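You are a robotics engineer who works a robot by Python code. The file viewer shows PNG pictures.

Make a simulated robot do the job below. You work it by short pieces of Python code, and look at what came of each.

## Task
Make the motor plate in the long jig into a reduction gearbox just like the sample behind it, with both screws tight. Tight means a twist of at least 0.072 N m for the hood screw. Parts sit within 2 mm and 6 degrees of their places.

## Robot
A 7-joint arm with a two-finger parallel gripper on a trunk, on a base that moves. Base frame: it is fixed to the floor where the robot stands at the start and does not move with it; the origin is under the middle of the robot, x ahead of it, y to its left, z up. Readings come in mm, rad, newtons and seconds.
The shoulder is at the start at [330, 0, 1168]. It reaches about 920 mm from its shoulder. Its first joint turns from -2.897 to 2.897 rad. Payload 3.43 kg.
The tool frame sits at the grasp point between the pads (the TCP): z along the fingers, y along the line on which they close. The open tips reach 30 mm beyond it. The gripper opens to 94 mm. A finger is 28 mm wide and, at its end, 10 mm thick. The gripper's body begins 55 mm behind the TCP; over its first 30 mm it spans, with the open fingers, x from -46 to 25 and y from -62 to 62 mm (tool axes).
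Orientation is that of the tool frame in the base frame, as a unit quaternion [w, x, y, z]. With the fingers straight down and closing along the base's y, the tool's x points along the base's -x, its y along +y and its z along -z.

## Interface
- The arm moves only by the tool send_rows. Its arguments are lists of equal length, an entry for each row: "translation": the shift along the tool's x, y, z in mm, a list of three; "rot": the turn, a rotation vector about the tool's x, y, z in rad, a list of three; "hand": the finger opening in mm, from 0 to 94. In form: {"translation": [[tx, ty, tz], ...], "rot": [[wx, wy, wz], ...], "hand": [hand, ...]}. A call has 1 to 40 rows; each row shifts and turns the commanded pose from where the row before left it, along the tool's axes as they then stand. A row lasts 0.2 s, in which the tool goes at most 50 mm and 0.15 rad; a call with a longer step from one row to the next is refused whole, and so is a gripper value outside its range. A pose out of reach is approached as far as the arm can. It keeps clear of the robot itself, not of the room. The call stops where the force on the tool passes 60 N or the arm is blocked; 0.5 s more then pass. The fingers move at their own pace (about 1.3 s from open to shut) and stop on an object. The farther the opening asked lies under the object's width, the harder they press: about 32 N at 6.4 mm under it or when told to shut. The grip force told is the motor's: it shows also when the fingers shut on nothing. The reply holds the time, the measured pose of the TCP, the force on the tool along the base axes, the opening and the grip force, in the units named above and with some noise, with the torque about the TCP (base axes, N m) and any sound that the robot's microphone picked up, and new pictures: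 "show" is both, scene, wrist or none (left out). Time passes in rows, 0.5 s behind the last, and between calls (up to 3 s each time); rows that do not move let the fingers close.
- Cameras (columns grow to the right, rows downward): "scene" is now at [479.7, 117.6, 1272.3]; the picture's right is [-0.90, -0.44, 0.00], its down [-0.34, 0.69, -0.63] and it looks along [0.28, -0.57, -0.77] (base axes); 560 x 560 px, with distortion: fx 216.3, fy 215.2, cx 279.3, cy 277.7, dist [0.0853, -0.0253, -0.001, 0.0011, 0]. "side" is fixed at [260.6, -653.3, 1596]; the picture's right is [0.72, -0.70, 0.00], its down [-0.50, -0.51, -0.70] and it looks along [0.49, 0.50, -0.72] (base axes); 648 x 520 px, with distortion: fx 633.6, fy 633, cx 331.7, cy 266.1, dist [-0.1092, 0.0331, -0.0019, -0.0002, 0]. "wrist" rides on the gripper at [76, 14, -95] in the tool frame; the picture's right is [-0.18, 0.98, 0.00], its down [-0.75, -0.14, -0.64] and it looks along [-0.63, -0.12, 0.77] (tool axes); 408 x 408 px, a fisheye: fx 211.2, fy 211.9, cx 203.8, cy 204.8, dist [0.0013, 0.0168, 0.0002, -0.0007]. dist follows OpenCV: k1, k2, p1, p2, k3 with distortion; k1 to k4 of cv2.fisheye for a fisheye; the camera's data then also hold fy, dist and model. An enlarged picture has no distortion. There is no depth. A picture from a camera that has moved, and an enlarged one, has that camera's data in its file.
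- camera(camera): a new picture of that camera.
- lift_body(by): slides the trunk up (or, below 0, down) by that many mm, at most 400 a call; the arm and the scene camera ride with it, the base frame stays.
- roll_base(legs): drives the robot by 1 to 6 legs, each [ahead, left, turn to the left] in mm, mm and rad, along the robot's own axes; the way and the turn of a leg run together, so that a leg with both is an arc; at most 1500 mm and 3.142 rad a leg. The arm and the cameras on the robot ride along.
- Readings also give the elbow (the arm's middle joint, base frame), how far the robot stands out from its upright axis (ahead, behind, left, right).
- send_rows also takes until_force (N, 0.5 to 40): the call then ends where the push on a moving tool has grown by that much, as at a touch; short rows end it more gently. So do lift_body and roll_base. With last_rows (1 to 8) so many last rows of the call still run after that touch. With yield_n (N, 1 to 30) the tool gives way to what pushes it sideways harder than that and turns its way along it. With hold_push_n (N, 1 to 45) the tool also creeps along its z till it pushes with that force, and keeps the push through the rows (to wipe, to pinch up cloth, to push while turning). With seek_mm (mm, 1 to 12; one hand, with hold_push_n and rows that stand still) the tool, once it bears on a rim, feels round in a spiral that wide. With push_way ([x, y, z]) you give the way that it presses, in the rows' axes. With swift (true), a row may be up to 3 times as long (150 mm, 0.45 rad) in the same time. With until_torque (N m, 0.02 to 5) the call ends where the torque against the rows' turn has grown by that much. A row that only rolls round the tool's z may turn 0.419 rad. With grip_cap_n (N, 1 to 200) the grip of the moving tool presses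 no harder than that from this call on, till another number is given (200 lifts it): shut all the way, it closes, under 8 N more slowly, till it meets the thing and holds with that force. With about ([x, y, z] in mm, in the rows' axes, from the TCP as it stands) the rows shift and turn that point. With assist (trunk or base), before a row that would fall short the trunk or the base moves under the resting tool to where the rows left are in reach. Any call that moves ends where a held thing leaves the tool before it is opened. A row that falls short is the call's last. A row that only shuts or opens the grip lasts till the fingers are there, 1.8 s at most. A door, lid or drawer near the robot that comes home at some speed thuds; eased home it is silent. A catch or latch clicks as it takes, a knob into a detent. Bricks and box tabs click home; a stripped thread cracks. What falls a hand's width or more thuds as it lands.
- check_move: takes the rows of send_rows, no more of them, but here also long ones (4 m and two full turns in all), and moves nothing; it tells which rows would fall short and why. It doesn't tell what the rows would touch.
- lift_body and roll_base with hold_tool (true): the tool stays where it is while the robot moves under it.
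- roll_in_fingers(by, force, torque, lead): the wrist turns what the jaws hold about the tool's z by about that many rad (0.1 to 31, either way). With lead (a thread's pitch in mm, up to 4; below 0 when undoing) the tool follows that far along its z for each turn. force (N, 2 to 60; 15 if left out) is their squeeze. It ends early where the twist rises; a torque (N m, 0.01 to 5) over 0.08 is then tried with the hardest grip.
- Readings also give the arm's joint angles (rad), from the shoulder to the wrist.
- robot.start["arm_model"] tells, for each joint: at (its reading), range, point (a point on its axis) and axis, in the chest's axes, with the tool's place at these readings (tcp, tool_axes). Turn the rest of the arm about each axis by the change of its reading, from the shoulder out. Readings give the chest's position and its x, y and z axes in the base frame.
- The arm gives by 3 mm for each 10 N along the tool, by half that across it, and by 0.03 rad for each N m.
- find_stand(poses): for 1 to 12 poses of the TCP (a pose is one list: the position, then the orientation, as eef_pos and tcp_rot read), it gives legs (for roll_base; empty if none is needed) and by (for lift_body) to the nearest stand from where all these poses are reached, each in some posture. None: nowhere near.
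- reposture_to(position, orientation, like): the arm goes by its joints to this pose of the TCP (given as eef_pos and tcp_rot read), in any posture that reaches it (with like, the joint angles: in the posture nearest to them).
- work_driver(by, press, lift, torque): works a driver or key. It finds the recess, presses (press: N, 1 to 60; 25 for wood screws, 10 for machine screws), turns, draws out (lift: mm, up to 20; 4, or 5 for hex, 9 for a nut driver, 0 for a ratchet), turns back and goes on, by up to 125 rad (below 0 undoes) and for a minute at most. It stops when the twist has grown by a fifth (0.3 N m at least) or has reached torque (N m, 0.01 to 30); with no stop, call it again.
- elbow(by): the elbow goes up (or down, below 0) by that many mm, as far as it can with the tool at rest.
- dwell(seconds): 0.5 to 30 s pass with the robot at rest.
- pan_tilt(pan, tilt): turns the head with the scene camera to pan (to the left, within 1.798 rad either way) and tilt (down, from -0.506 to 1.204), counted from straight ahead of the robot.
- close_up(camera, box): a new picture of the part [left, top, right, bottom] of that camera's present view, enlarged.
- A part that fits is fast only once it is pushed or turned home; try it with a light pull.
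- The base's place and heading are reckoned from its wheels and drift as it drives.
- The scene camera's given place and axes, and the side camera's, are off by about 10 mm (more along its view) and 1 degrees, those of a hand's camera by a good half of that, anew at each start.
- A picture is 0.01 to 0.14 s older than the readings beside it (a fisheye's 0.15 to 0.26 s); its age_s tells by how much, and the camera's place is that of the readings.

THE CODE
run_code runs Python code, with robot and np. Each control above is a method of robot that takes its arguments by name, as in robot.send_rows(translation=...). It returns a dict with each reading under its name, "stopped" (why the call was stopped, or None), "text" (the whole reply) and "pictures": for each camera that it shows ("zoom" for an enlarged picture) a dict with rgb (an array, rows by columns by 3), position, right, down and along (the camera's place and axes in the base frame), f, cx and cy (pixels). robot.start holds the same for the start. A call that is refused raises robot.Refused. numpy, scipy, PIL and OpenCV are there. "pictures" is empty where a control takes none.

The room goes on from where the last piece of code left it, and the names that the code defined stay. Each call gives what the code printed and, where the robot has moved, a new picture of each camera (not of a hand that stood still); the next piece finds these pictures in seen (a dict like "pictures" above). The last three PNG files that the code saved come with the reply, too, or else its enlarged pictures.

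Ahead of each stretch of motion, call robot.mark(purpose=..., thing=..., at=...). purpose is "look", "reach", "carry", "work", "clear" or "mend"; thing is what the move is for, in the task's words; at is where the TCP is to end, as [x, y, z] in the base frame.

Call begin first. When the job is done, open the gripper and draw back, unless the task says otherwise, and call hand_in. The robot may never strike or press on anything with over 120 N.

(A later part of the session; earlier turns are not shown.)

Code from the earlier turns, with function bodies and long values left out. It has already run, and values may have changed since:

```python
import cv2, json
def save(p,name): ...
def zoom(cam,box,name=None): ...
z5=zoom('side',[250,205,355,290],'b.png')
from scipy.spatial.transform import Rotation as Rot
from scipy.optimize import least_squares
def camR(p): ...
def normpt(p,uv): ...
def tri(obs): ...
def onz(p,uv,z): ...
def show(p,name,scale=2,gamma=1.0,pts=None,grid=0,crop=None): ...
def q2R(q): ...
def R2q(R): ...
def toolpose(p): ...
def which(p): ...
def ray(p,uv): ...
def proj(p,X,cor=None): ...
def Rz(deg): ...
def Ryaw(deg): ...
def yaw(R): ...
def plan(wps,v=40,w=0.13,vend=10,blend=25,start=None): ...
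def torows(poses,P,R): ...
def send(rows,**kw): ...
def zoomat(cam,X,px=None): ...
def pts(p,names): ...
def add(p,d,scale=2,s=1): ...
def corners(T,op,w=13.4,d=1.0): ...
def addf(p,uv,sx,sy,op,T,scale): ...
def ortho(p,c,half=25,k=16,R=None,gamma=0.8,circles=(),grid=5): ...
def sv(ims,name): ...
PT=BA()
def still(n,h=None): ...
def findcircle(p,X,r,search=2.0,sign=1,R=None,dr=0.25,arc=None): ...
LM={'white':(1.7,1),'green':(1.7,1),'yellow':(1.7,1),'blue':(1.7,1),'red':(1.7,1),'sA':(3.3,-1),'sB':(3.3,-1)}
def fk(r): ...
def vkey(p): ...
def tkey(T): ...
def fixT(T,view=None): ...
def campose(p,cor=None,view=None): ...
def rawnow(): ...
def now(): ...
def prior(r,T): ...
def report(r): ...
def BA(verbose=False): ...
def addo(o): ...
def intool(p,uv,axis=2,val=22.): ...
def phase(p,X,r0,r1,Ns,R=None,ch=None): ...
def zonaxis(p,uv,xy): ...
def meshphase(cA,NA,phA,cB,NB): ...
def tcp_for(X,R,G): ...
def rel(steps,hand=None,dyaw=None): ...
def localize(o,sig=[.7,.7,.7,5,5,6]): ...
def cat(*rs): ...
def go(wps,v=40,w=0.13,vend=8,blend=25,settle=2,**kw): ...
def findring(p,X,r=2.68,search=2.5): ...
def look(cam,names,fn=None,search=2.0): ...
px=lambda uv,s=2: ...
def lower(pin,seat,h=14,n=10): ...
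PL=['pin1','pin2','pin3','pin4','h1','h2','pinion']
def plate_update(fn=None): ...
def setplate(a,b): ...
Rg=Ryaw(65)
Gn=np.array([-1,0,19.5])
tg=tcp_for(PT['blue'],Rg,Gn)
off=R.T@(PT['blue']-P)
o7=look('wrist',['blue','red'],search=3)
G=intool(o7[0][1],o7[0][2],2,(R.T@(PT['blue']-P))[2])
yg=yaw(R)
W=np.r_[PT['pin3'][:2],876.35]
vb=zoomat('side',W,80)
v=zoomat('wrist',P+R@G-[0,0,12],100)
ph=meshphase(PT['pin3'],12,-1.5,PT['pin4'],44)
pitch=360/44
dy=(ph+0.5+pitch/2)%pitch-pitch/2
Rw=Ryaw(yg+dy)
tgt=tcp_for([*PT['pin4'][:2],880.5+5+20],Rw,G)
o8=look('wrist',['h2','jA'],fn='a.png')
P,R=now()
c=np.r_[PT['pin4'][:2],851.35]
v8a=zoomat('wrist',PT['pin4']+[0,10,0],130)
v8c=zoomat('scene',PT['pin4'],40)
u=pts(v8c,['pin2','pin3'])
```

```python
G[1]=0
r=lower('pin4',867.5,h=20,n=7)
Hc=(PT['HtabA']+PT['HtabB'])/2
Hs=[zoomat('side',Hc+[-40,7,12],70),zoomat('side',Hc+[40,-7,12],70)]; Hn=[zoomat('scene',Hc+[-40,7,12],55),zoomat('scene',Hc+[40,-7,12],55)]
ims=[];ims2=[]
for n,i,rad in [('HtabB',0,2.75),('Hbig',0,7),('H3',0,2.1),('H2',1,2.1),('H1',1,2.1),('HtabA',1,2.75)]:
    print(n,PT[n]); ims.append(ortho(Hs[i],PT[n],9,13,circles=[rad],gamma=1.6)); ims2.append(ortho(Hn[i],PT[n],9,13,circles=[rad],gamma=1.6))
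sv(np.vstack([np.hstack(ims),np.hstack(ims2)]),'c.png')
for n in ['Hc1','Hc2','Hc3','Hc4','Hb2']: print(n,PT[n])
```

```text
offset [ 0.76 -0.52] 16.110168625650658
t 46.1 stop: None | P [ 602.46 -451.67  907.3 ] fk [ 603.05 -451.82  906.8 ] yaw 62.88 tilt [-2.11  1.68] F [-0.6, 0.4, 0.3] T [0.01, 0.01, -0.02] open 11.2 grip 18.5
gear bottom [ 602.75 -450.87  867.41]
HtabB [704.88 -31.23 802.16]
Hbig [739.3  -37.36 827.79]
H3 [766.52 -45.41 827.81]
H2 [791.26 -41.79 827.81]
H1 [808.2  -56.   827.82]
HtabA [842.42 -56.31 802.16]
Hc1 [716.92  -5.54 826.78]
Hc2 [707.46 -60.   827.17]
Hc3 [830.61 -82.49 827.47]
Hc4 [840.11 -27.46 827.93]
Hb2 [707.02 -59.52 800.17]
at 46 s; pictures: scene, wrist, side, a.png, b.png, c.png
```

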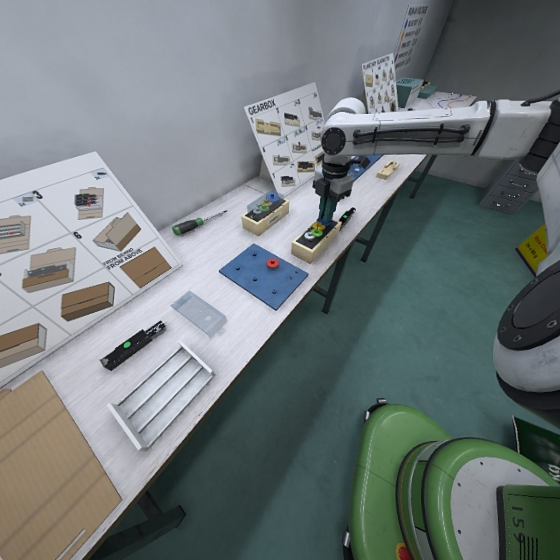

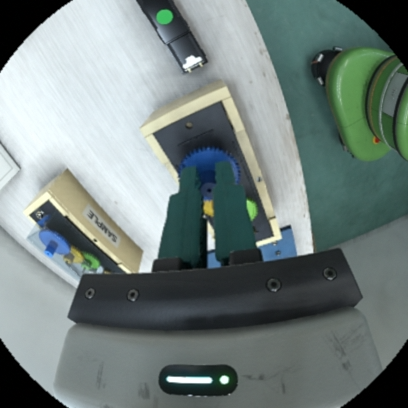

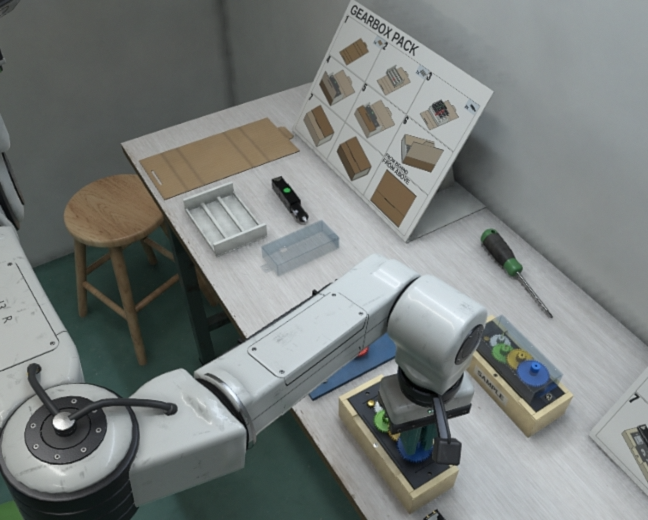

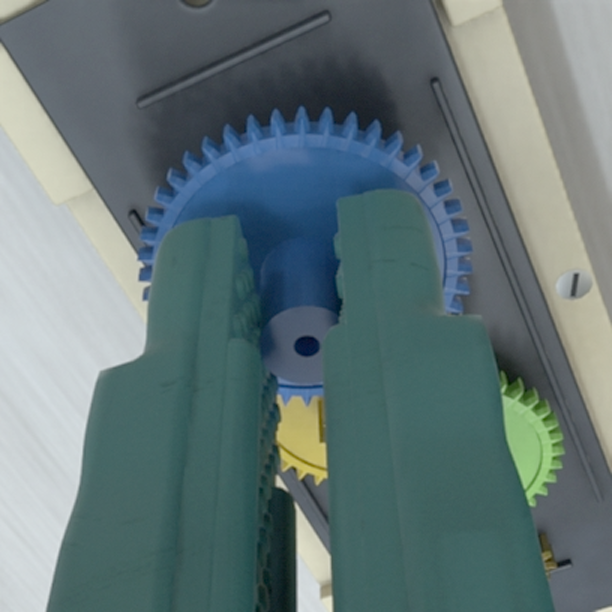

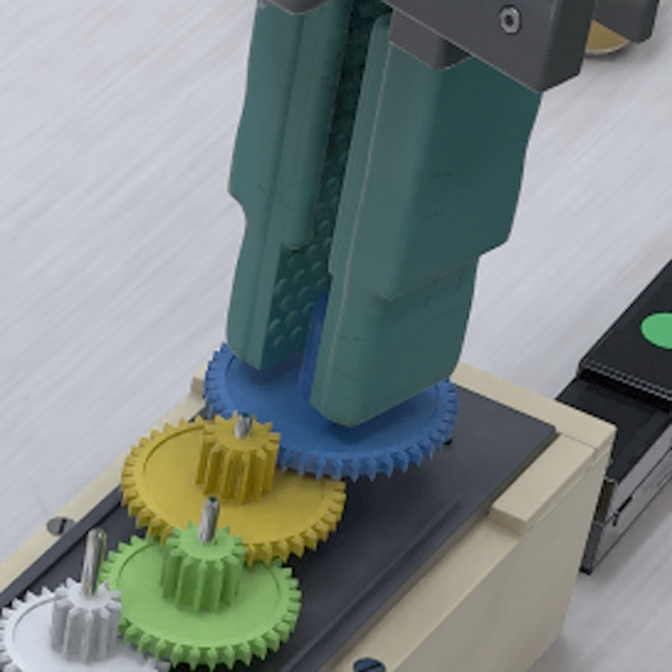

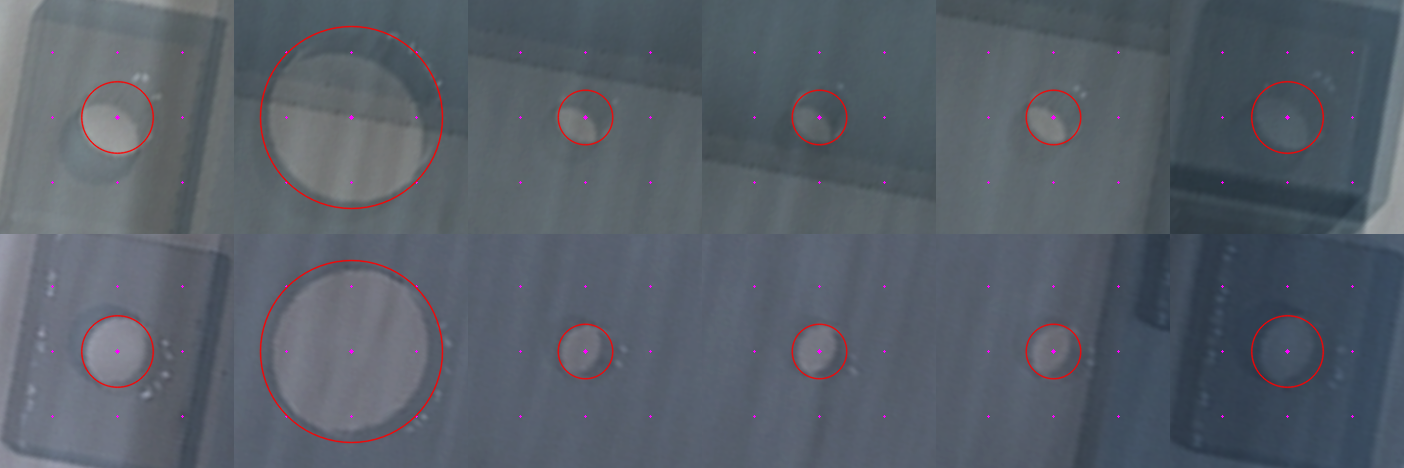

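```python
print('black nose',onz(z5,(343,97),810),onz(z5,(305,90),808),'tray corner',onz(z5,(108,192),800))
P,R=now()
robot.mark(purpose='clear',thing='blue gear',at=(P+[0,0,30]).round(1).tolist())
r=send(still(1,19))
d=PT['HtabB']-PT['HtabA']; Rg=Ryaw(np.degrees(np.arctan2(d[1],d[0]))-180); tg=np.r_[Hc[:2]-[0.2,0.2],843.5]
robot.mark(purpose='reach',thing='hood',at=tg.round(1).tolist())
P,R=now()
r=go([(P+[0,0,34],None,19),((745,-110,915),Rg,72),(tg+[0,0,48],Rg,72),(tg,Rg,72)],v=42,vend=6,blend=18,settle=3)
T9=rawnow(); P,R=now()
v9=zoomat('wrist',PT['Hbig'],150); u=pts(v9,['Hbig','H3','H2','HtabB','Hc1','Hc2']); show(v9,'a.png',2,1.2,pts=u)
plate_update()
W=np.r_[PT['pin4'][:2],887.35]; vb=zoomat('side',W+[0,20,-10],110); show(vb,'c.png',1.5,0.7,pts=[proj(vb,W)])
```

```text
black nose [829.54   4.92 810.  ] [824.78  16.91 808.  ] tray corner [757.73  30.47 800.  ]
t 46.9 stop: None | P [ 601.72 -450.79  906.24] fk [ 602.56 -450.77  905.46] yaw 62.93 tilt [-2.66  0.91] F [0.4, 0.1, 0.5] T [-0.01, -0.01, -0.02] open 19.0 grip 0.1
    {'mean force': [-0.14, 0.08, -0.3]}
t 51.2 stop: None | P [774.34 -45.41 846.02] fk [775.33 -45.17 845.03] yaw -10.40 tilt [2.81 4.16] F [0.6, 0.0, 0.2] T [-0.02, 0.01, 0.02] open 72.3 grip 0.1
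    {'mean force': [-0.38, -0.26, 0.09]}
{'Hbig': [413.1, 473.1], 'H3': [430.2, 667.9], 'H2': [507.9, 785.0], 'HtabB': [358.5, 108.0], 'Hc1': [627.3, 156.8], 'Hc2': [108.9, 274.6]}
side h1 d [-0.3 -0.2] r 2.68 sc 0.72
side h2 d [ 0.2 -0.2] r 2.68 sc 0.78
{'h1': array([ 0.5 , -0.58,  0.  ]), 'h2': array([ 0.5 , -0.62,  0.  ])}
at 51 s; pictures: scene, wrist, side, a.png, c.png
```

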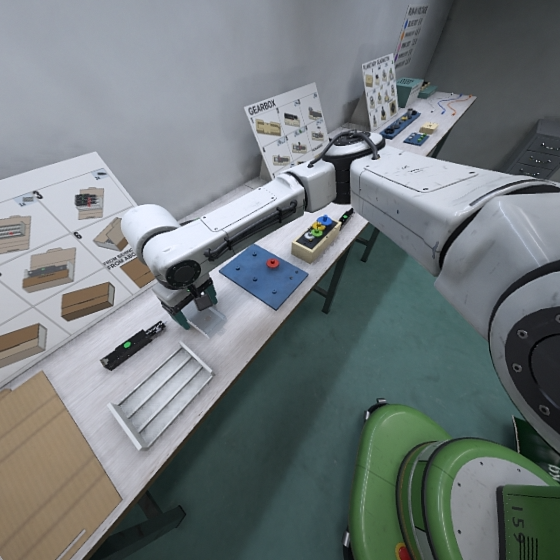

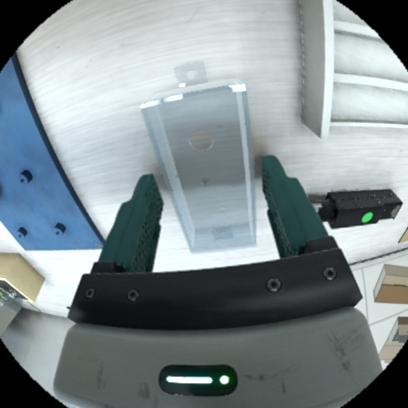

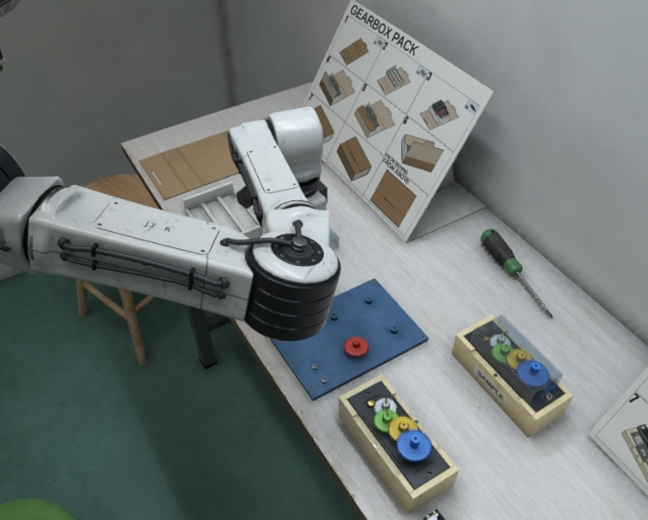

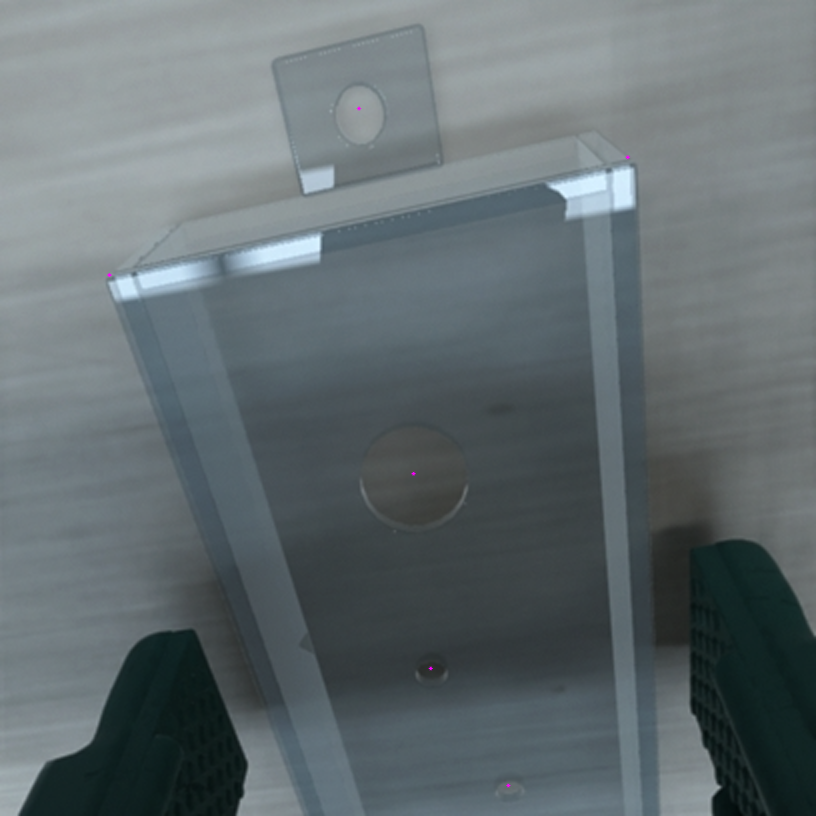

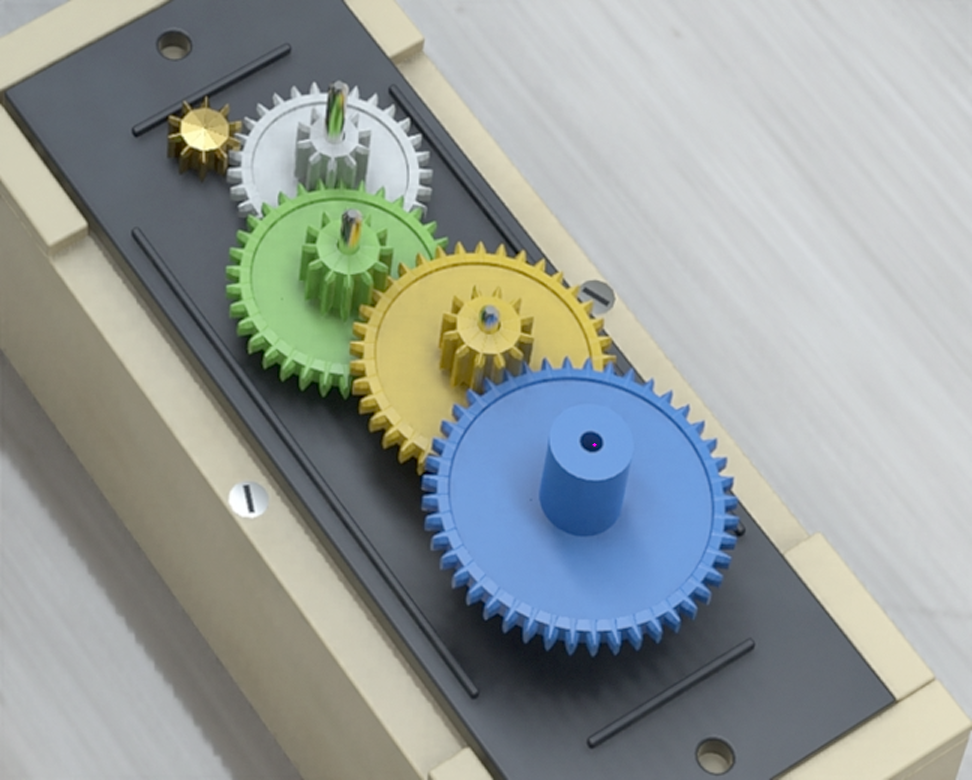

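```python
r=send(dict(translation=[[0,1.5,2],[0,0,0],[0,0,0],[0,0,0]],rot=[[0,0,0]]*4,hand=[64,40,40,40]),grip_cap_n=15)
P,R=now()
HW={}; ims=[]
for n,rad in [('HtabB',2.9),('Hbig',6.9),('H3',2.1),('H2',2.1),('H1',2.1),('HtabA',2.9)]:
    HW[n]=zoomat('wrist',PT[n],50); im=ortho(HW[n],PT[n],9,26,circles=[rad],gamma=1.0,grid=0)
    g=ortho(HW[n],PT[n],9,26,gamma=1.0,grid=0).astype(float); lo,hi=np.percentile(g,[0.5,99.5]); g=np.clip((g-lo)/(hi-lo)*255,0,255).astype(np.uint8); g=np.ascontiguousarray(g)
    cv2.circle(g,(234,234),int(rad*26),(255,0,0),1,cv2.LINE_AA); ims.append(g)
sv(np.vstack([np.hstack(ims[:3]),np.hstack(ims[3:])]),'a.png')
v9=zoomat('wrist',PT['Hbig'],150); u=pts(v9,['Hbig','H3','H2','HtabB','Hc1','Hc2']); show(v9,'b.png',2,1.2,pts=u)
```

```text
t 53.1 stop: None | P [775.72 -43.46 844.23] fk [776.44 -43.36 843.41] yaw -10.43 tilt [-0.38  5.23] F [0.3, -0.7, 0.1] T [0.0, -0.02, -0.03] open 55.5 grip 12.6
    {'mean force': [-0.29, -0.15, -0.04]}
{'Hbig': [423.5, 476.9], 'H3': [443.7, 674.1], 'H2': [523.8, 792.3], 'HtabB': [367.9, 107.8], 'Hc1': [636.6, 155.6], 'Hc2': [112.4, 275.6]}
at 53 s; pictures: scene, wrist, side, a.png, b.png
```

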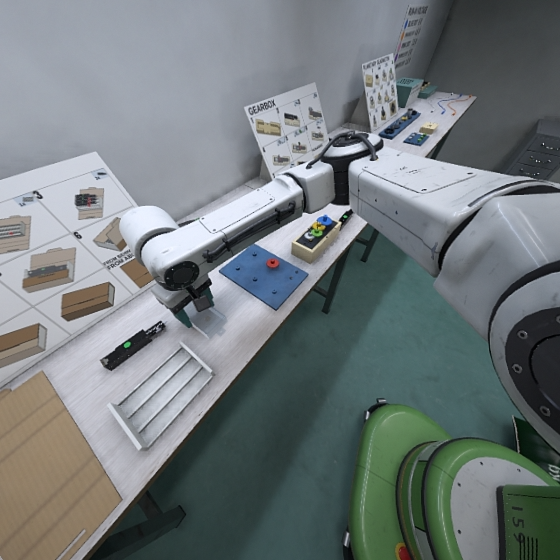

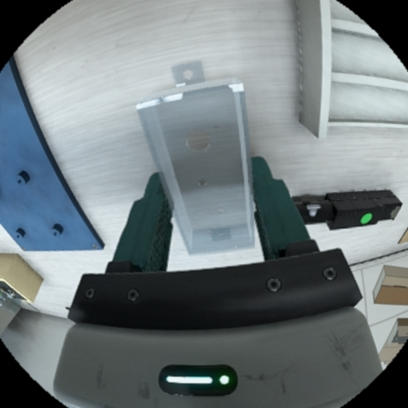

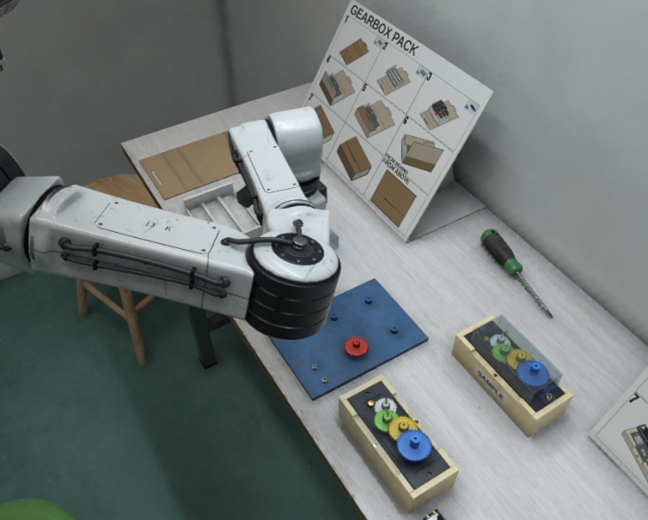

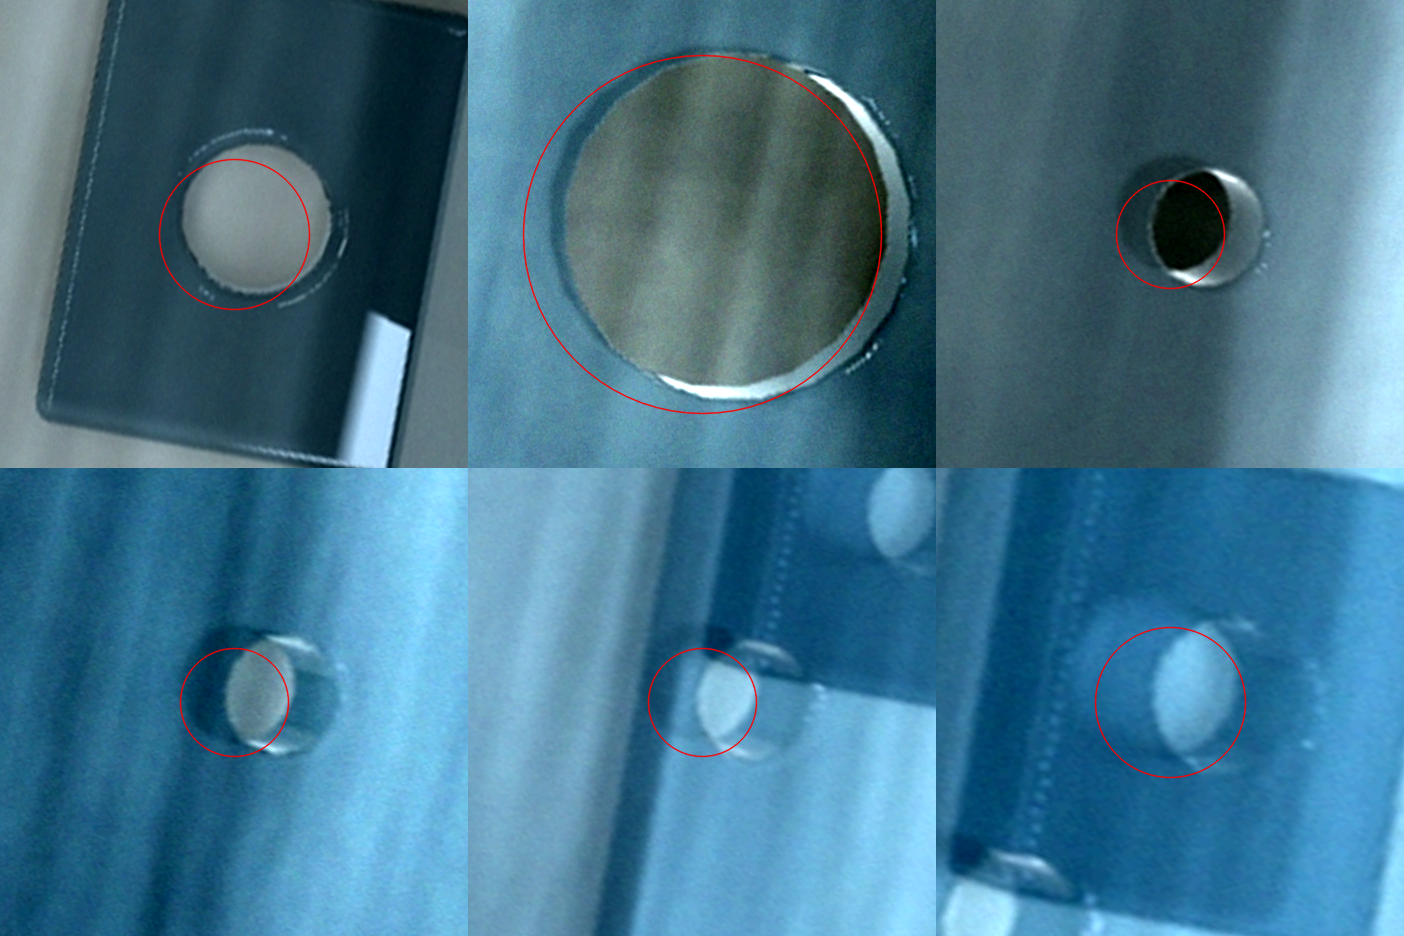

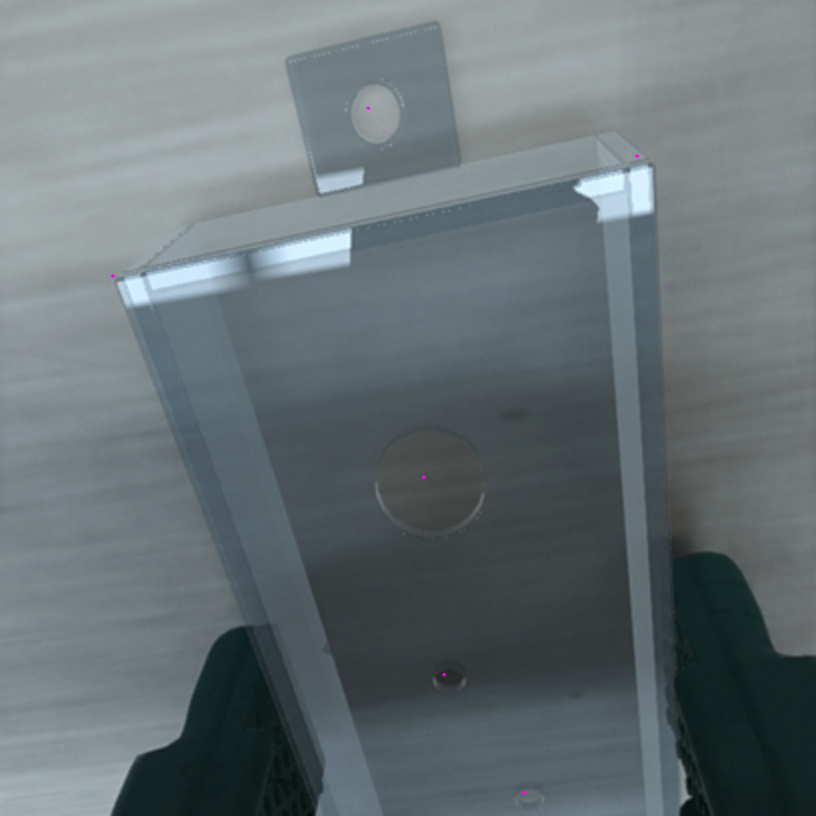

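```python
dd={'HtabB':(.92,.58),'Hbig':(1.37,.27),'H3':(1.46,.23),'H2':(1.88,.29),'H1':(2.04,0),'HtabA':(2.27,.23)}
mp={'HtabB':'h2','Hbig':'pin4','H3':'pin3','H2':'pin2','H1':'pin1','HtabA':'h1'}
def plateframe():
    c=(PT['h1']+PT['h2'])/2; d=PT['h2']-PT['h1']; return c,Rz(np.degrees(np.arctan2(d[1],d[0])))
c,Rp=plateframe(); HM={n:(Rp.T@(PT[m]-c))[:2] for n,m in mp.items()}; print(HM)
huv={n:proj(HW[n],PT[n]+[*dd[n],0]) for n in dd}
P,R=now()
def hres(x):
    Rh=Rot.from_rotvec(x[3:6]/1000).as_matrix()@Rz(169.6); out=[x[3]/4,x[4]/4,(x[6]-28)/1,(x[7]-2.5)/.3,(x[2]-800.2)/1]
    for n in dd:
        X=x[:3]+Rh@np.r_[HM[n],x[7] if 'tab' in n else x[6]]; p=HW[n]; out+=list((proj(p,X)-huv[n])*np.linalg.norm(X-p['position'])/p['f']/0.12)
    return out
s=least_squares(hres,np.r_[Hc[:2],800,0,0,0,28,2.5]); print(s.x,np.array(hres(s.x)))
x=s.x; HP=R.T@(x[:3]-P); HR=R.T@Rot.from_rotvec(x[3:6]/1000).as_matrix()@Rz(169.6); HH,HT=x[6],x[7]; print(HP,HR*1000)
def hood_tcp(z):
    c,Rp=plateframe(); Rt=Rp@HR.T; return c+[0,0,z]-Rt@HP,Rt
tgt,Rw=hood_tcp(33); print(tgt,yaw(Rw),Rw[:2,2]*1000)
robot.mark(purpose='carry',thing='hood',at=hood_tcp(0)[0].round(1).tolist())
r=go([(P+[0,0,55],None,None),((735,-130,935),Ryaw(12),None),((640,-330,958),Ryaw(70),None),(tgt+[0,0,22],Rw,None),(tgt,Rw,None)],v=40,vend=6,blend=22,settle=3)
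```

```text
{'HtabB': array([70.,  0.]), 'Hbig': array([34.78,  0.03]), 'H3': array([6.79, 3.11]), 'H2': array([-16.9 ,  -4.95]), 'H1': array([-36.15,   6.2 ]), 'HtabA': array([-70.,   0.])}
[774.62 -43.14 800.63  -1.81  -2.07   1.1   28.29   2.51] [-0.45 -0.52  0.29  0.04  0.43 -0.07 -0.15  0.48  0.42 -0.03  0.25 -0.17 -0.5  -0.75  0.02  0.53 -0.05]
[ 1.08 -0.1  43.61] [[ 999.99   -1.56    3.68]
 [  -1.58 -999.98    6.48]
 [   3.67   -6.48 -999.97]]
[ 610.39 -415.65  927.96] 77.6538142323753 [-7.11 -2.21]
t 57.6 stop: None | P [ 609.3  -414.86  928.28] fk [ 608.97 -415.11  927.83] yaw 77.51 tilt [-5.03 -5.72] F [-0.1, 0.5, -1.0] T [0.0, -0.02, 0.0] open 55.5 grip 12.8
    {'mean force': [0.02, -0.11, -0.45]}
at 58 s; pictures: scene, wrist, side
```

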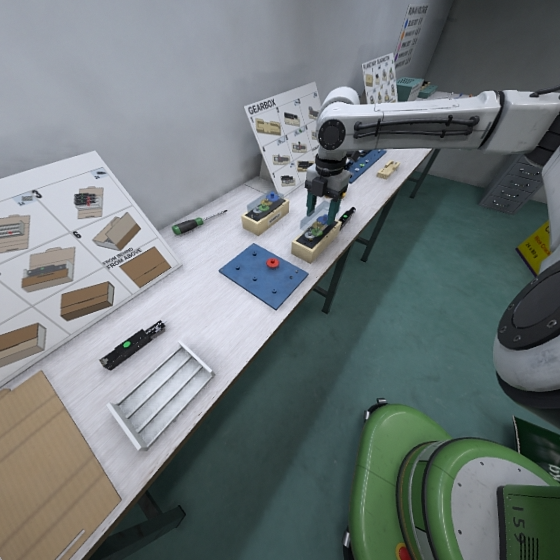

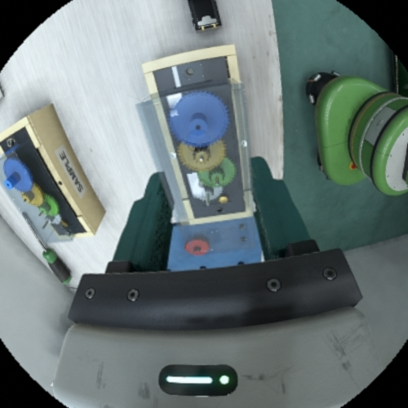

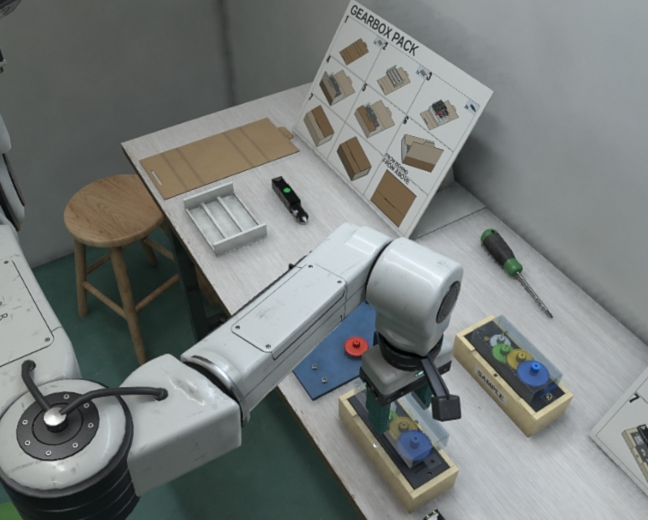

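```python
PT['bluetop']=np.r_[PT['pin4'][:2],887.5]; LM['bluetop']=(1.65,1)
o=look('wrist',['h1','bluetop','red','jA','jB','h2'],fn='a.png'); localize(o[:3]+o[5:],sig=[.7,.7,.7,3,3,6])
def hoodpts():
    P,R=now(); return {n:P+R@(HP+HR@np.r_[HM[n],HT if 'tab' in n else HH]) for n in HM}
hp=hoodpts()
for n in hp: print(n,hp[n]-PT[mp[n]])
v=zoomat('wrist',PT['pin3']+[0,-14,0],170); show(v,'b.png',3,0.7,pts=[proj(v,X) for X in list(hp.values())+[PT[n] for n in PL+['bluetop']]])
v=zoomat('side',PT['pin4'],100); show(v,'c.png',1.5,0.8,pts=[proj(v,X) for X in list(hp.values())+[PT[n] for n in PL+['bluetop']]])
```

```text
wrist h1 d [-0.2  0.4] r 2.68 sc 0.52
wrist bluetop d [-0.22  0.74] r 1.68 sc 0.69
wrist red d [-0.27  0.72] r 1.59 sc 0.57
wrist jA d [ 0.53 -0.09] r 2.34 sc 0.46
wrist jB d [-0.65  0.44] r 3.26 sc 0.38
wrist h2 d [-0.1  0.5] r 2.68 sc 0.71
view shift [ 0.27 -0.61 -0.09  0.97  1.1  -0.86] res mm [ 0.09  0.12 -0.11 -0.12 -0.04 -0.06  0.03  0.04]
HtabB [-1.02  0.12 35.88]
Hbig [-0.93  0.16 33.93]
H3 [-0.84  0.13 33.9 ]
H2 [-0.75  0.14 33.79]
H1 [-0.7   0.09 33.78]
HtabA [-0.56  0.02 35.63]
at 58 s; pictures: a.png, b.png, c.png
```

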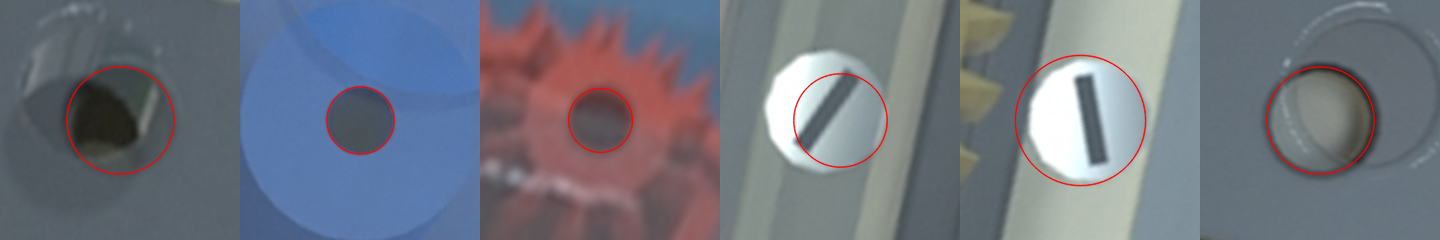

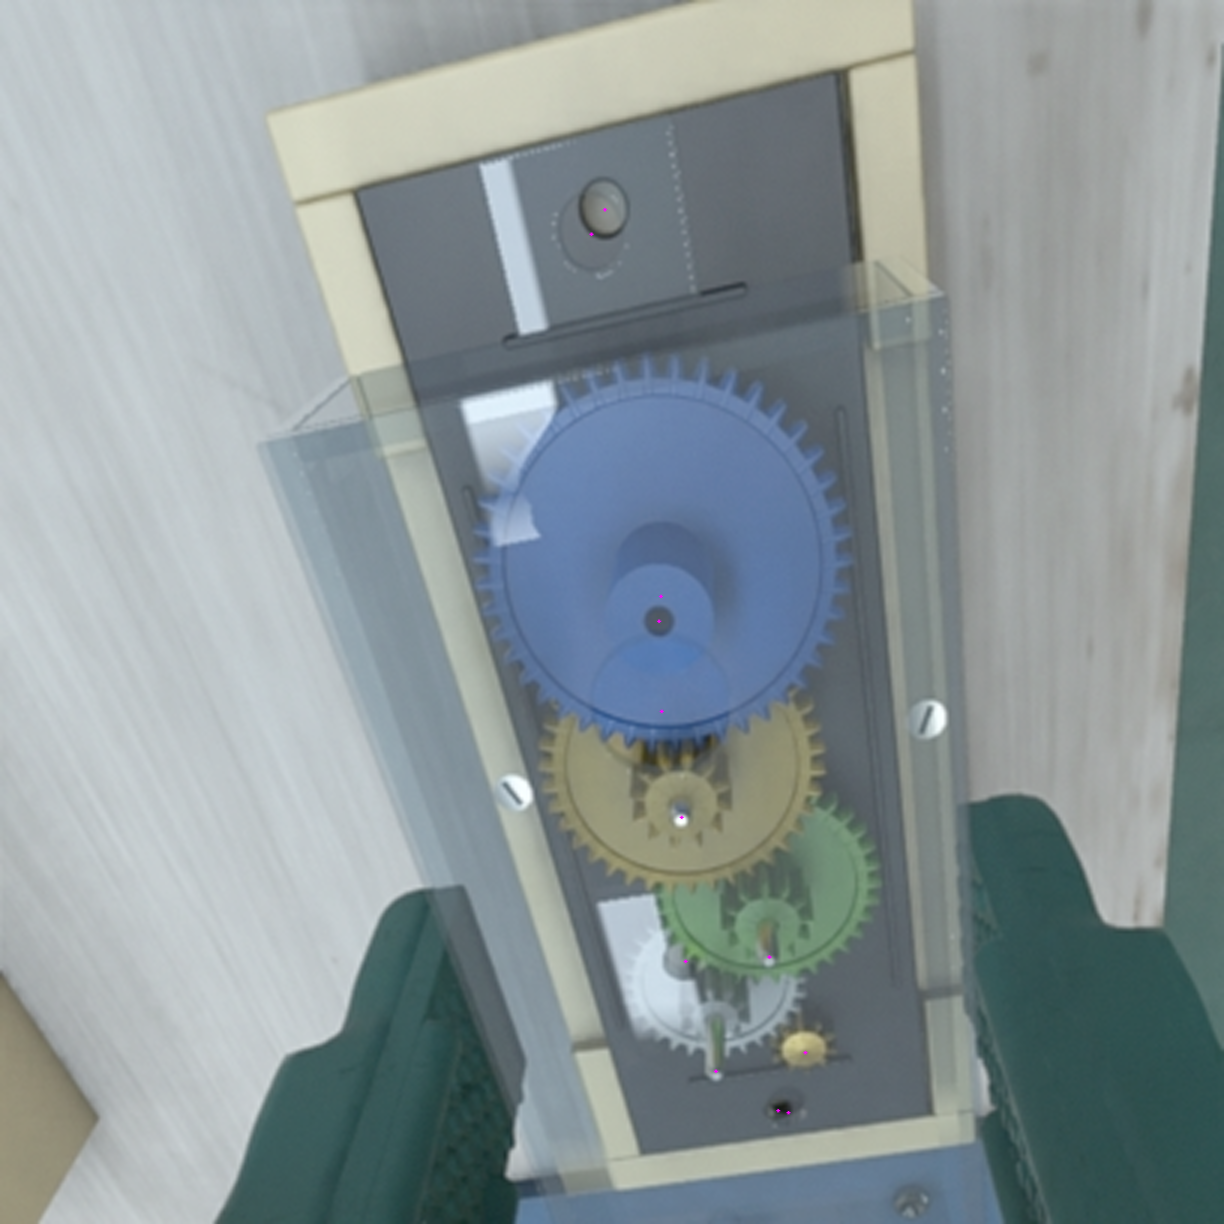

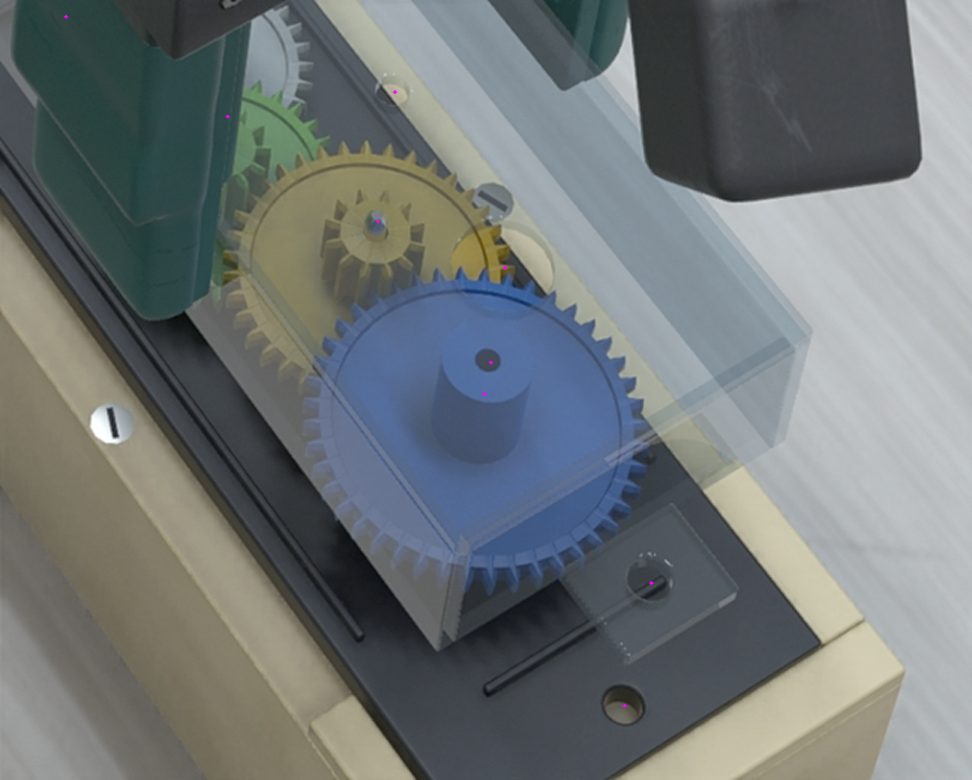

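```python
tgt,Rw=hood_tcp(12.5)
r=go([(tgt+[0,0,14],Rw,None),(tgt,Rw,None)],v=6,vend=4,blend=4,settle=3)
o=look('wrist',['bluetop','red','h2'],fn='a.png'); localize(o,sig=[.7,.7,.7,3,3,6])
hp=hoodpts()
for n in hp: print(n,hp[n]-PT[mp[n]])
def stretch(p,X,half,k,rads):
    g=ortho(p,X,half,k,gamma=1.0,grid=0).astype(float); lo,hi=np.percentile(g,[0.5,98]); g=np.ascontiguousarray(np.clip((g-lo)/(hi-lo)*255,0,255).astype(np.uint8)); n=g.shape[0]//2
    for rad in rads: cv2.circle(g,(n,n),int(rad*k),(255,0,0),1,cv2.LINE_AA)
    return g
ims=[stretch(zoomat('wrist',X,50),X,9,20,[rad]) for X,rad in [(hp['HtabB'],2.9),(hp['Hbig'],6.65),(hp['H3'],2.2),(hp['H2'],2.2),(hp['H1'],2.2),(PT['pin3'],1.5),(PT['pin2'],1.5),(PT['pin1'],1.5)]]
sv(np.vstack([np.hstack(ims[:4]),np.hstack(ims[4:])]),'b.png')
ims=[stretch(zoomat('scene',X,40),X,9,20,[rad]) for X,rad in [(hp['HtabA'],2.9),(PT['h1'],2.7),(hp['H1'],2.2),(hp['H2'],2.2)]]+[stretch(zoomat('side',X,50),X,9,20,[rad]) for X,rad in [(hp['HtabB'],2.9),(PT['h2'],2.7),(hp['Hbig'],6.65),(PT['bluetop'],1.65)]]
sv(np.vstack([np.hstack(ims[:4]),np.hstack(ims[4:])]),'c.png')
```

```text
t 59.3 stop: None | P [ 609.67 -415.01  907.95] fk [ 610.16 -414.64  907.15] yaw 77.96 tilt [-5.27 -4.19] F [0.1, -0.2, 0.4] T [0.0, 0.0, 0.01] open 55.5 grip 12.5
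    {'mean force': [0.09, -0.15, -0.2]}
wrist bluetop d [-0.5   0.88] r 1.65 sc 1.04
wrist red d [-0.39  1.18] r 1.51 sc 0.97
wrist h2 d [-0.4  0.8] r 2.68 sc 0.74
view shift [ 0.5  -0.79 -0.16 -0.29  0.47 -0.54] res mm [-0.07 -0.01  0.   -0.    0.03 -0.01]
HtabB [ 0.17 -0.32 15.44]
Hbig [-0.03 -0.22 13.51]
H3 [-0.16 -0.18 13.49]
H2 [-0.28 -0.19 13.39]
H1 [-0.36 -0.12 13.39]
HtabA [-0.49 -0.17 15.25]
at 59 s; pictures: scene, wrist, side, a.png, b.png, c.png
```

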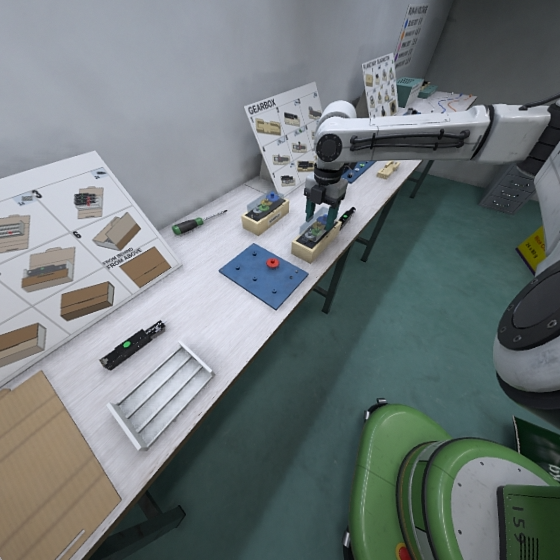

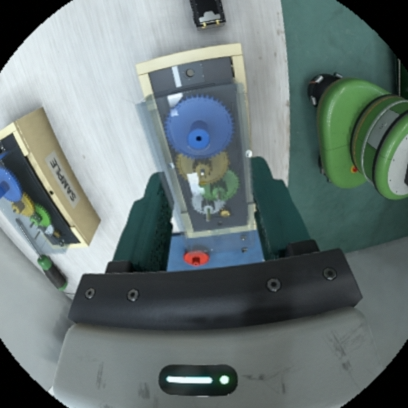

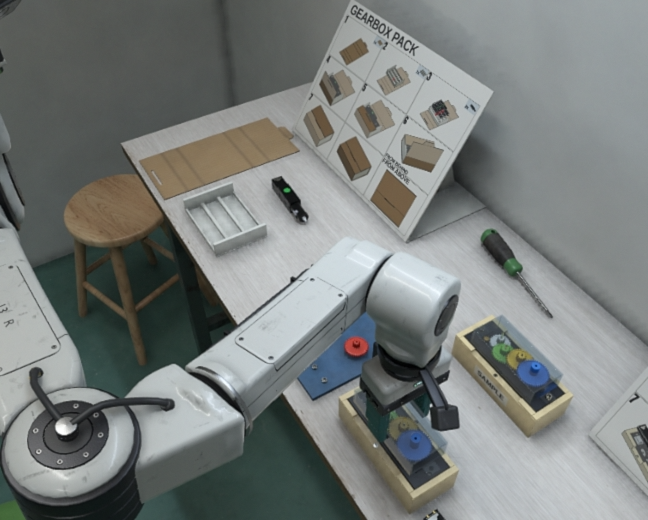

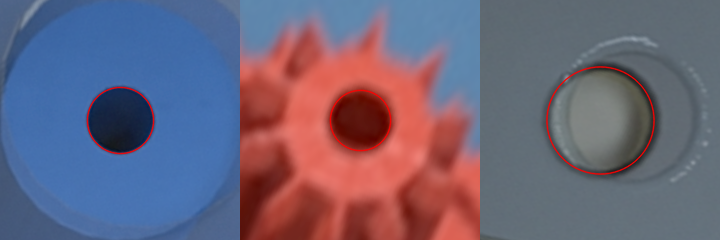

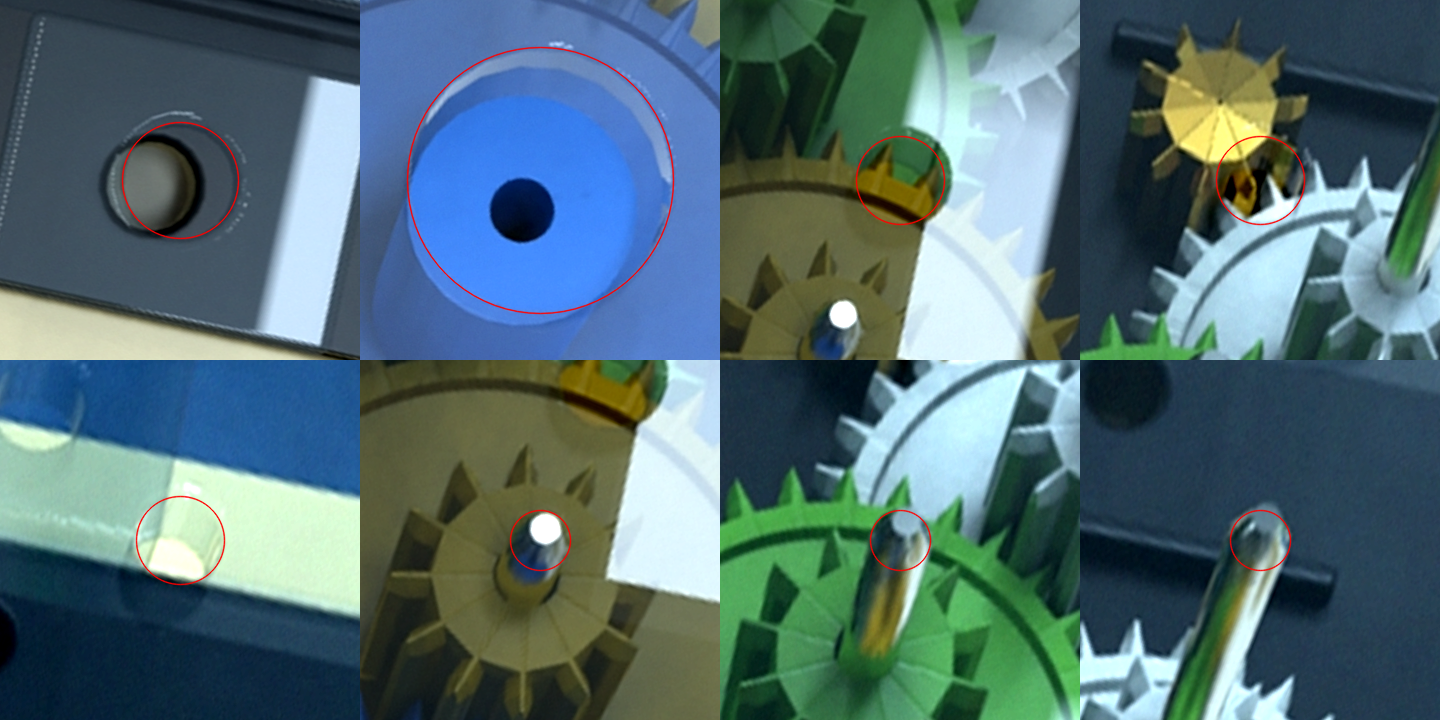

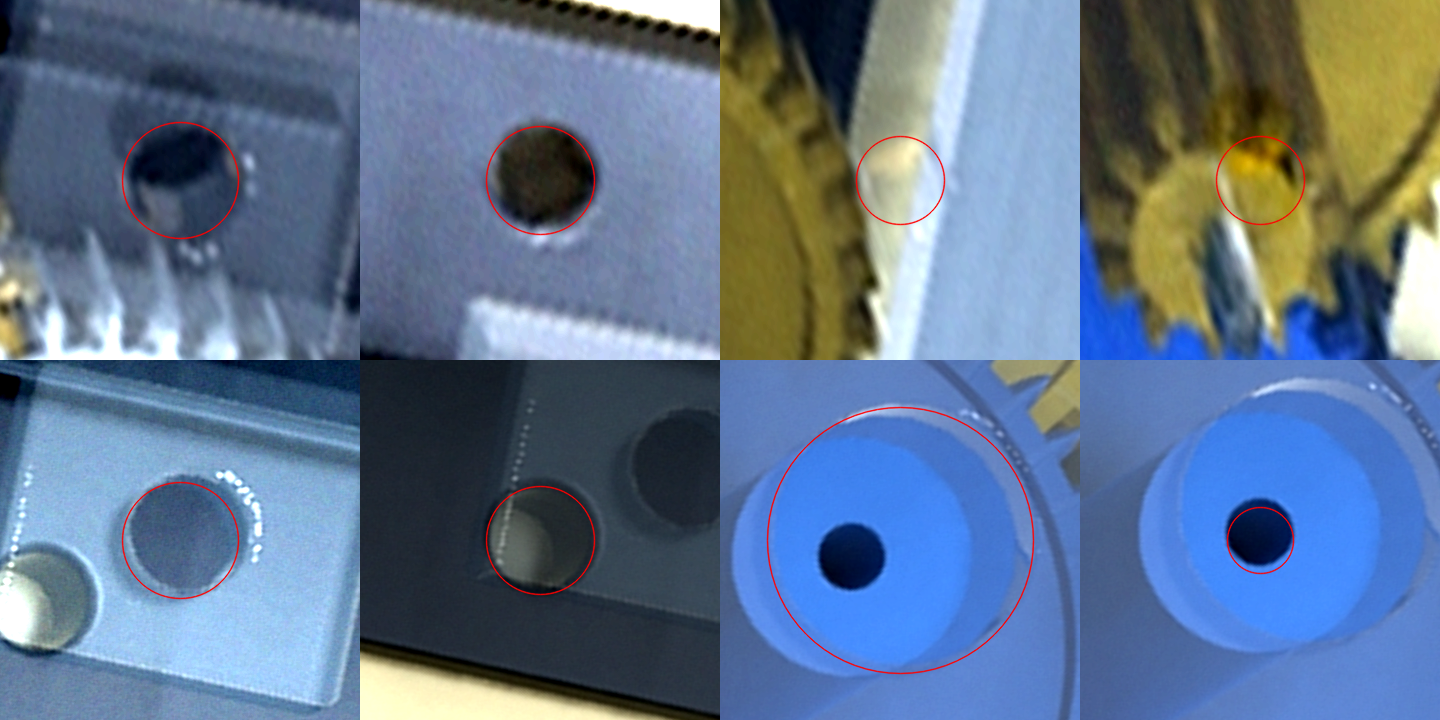

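```python
r=send(rel([[0.1,0.2,-1]]+[[0,0,-1.4]]*10,dyaw=[-0.15]+[0]*10),until_force=4)
o=look('wrist',['bluetop','red'],fn='a.png'); localize(o,sig=[.7,.7,.7,3,3,6])
hp=hoodpts()
for n in hp: print(n,hp[n]-PT[mp[n]])
v=zoomat('wrist',PT['pin3']+[0,-14,0],190); show(v,'a.png',2.5,0.7)
v=zoomat('side',PT['pin4'],100); show(v,'b.png',1.5,0.7)
v=zoomat('scene',PT['pin1'],50); show(v,'c.png',1.5,0.7)
```

```text
t 61.0 stop: stopped in row 6: the force on the tool changed by as much as was asked; the commanded pose now lies on the row's line, as far along as the tool got | P [ 610.67 -416.34  904.08] fk [ 610.51 -415.41  903.81] yaw 77.94 tilt [-6.35 -6.59] F [0.2, 0.7, 1.8] T [-0.08, 0.01, 0.0] open 55.5 grip 12.9
    {'stopped in row 6': "the force on the tool changed by as much as was asked; the commanded pose now lies on the row's line, as far along as the tool got"}
wrist bluetop d [ 0.28 -0.19] r 1.64 sc 1.03
wrist red d [-0.08 -0.54] r 1.49 sc 0.97
view shift [-0.26  0.12  0.15  0.8  -0.3  -0.8 ] res mm [ 0.01 -0.01 -0.    0.01]
HtabB [ 0.35 -0.78 11.98]
Hbig [ 0.18 -0.66 10.  ]
H3 [ 0.06 -0.62  9.94]
H2 [-0.04 -0.63  9.81]
H1 [-0.11 -0.57  9.78]
HtabA [-0.22 -0.66 11.6 ]
at 61 s; pictures: scene, wrist, side, a.png, b.png, c.png
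```

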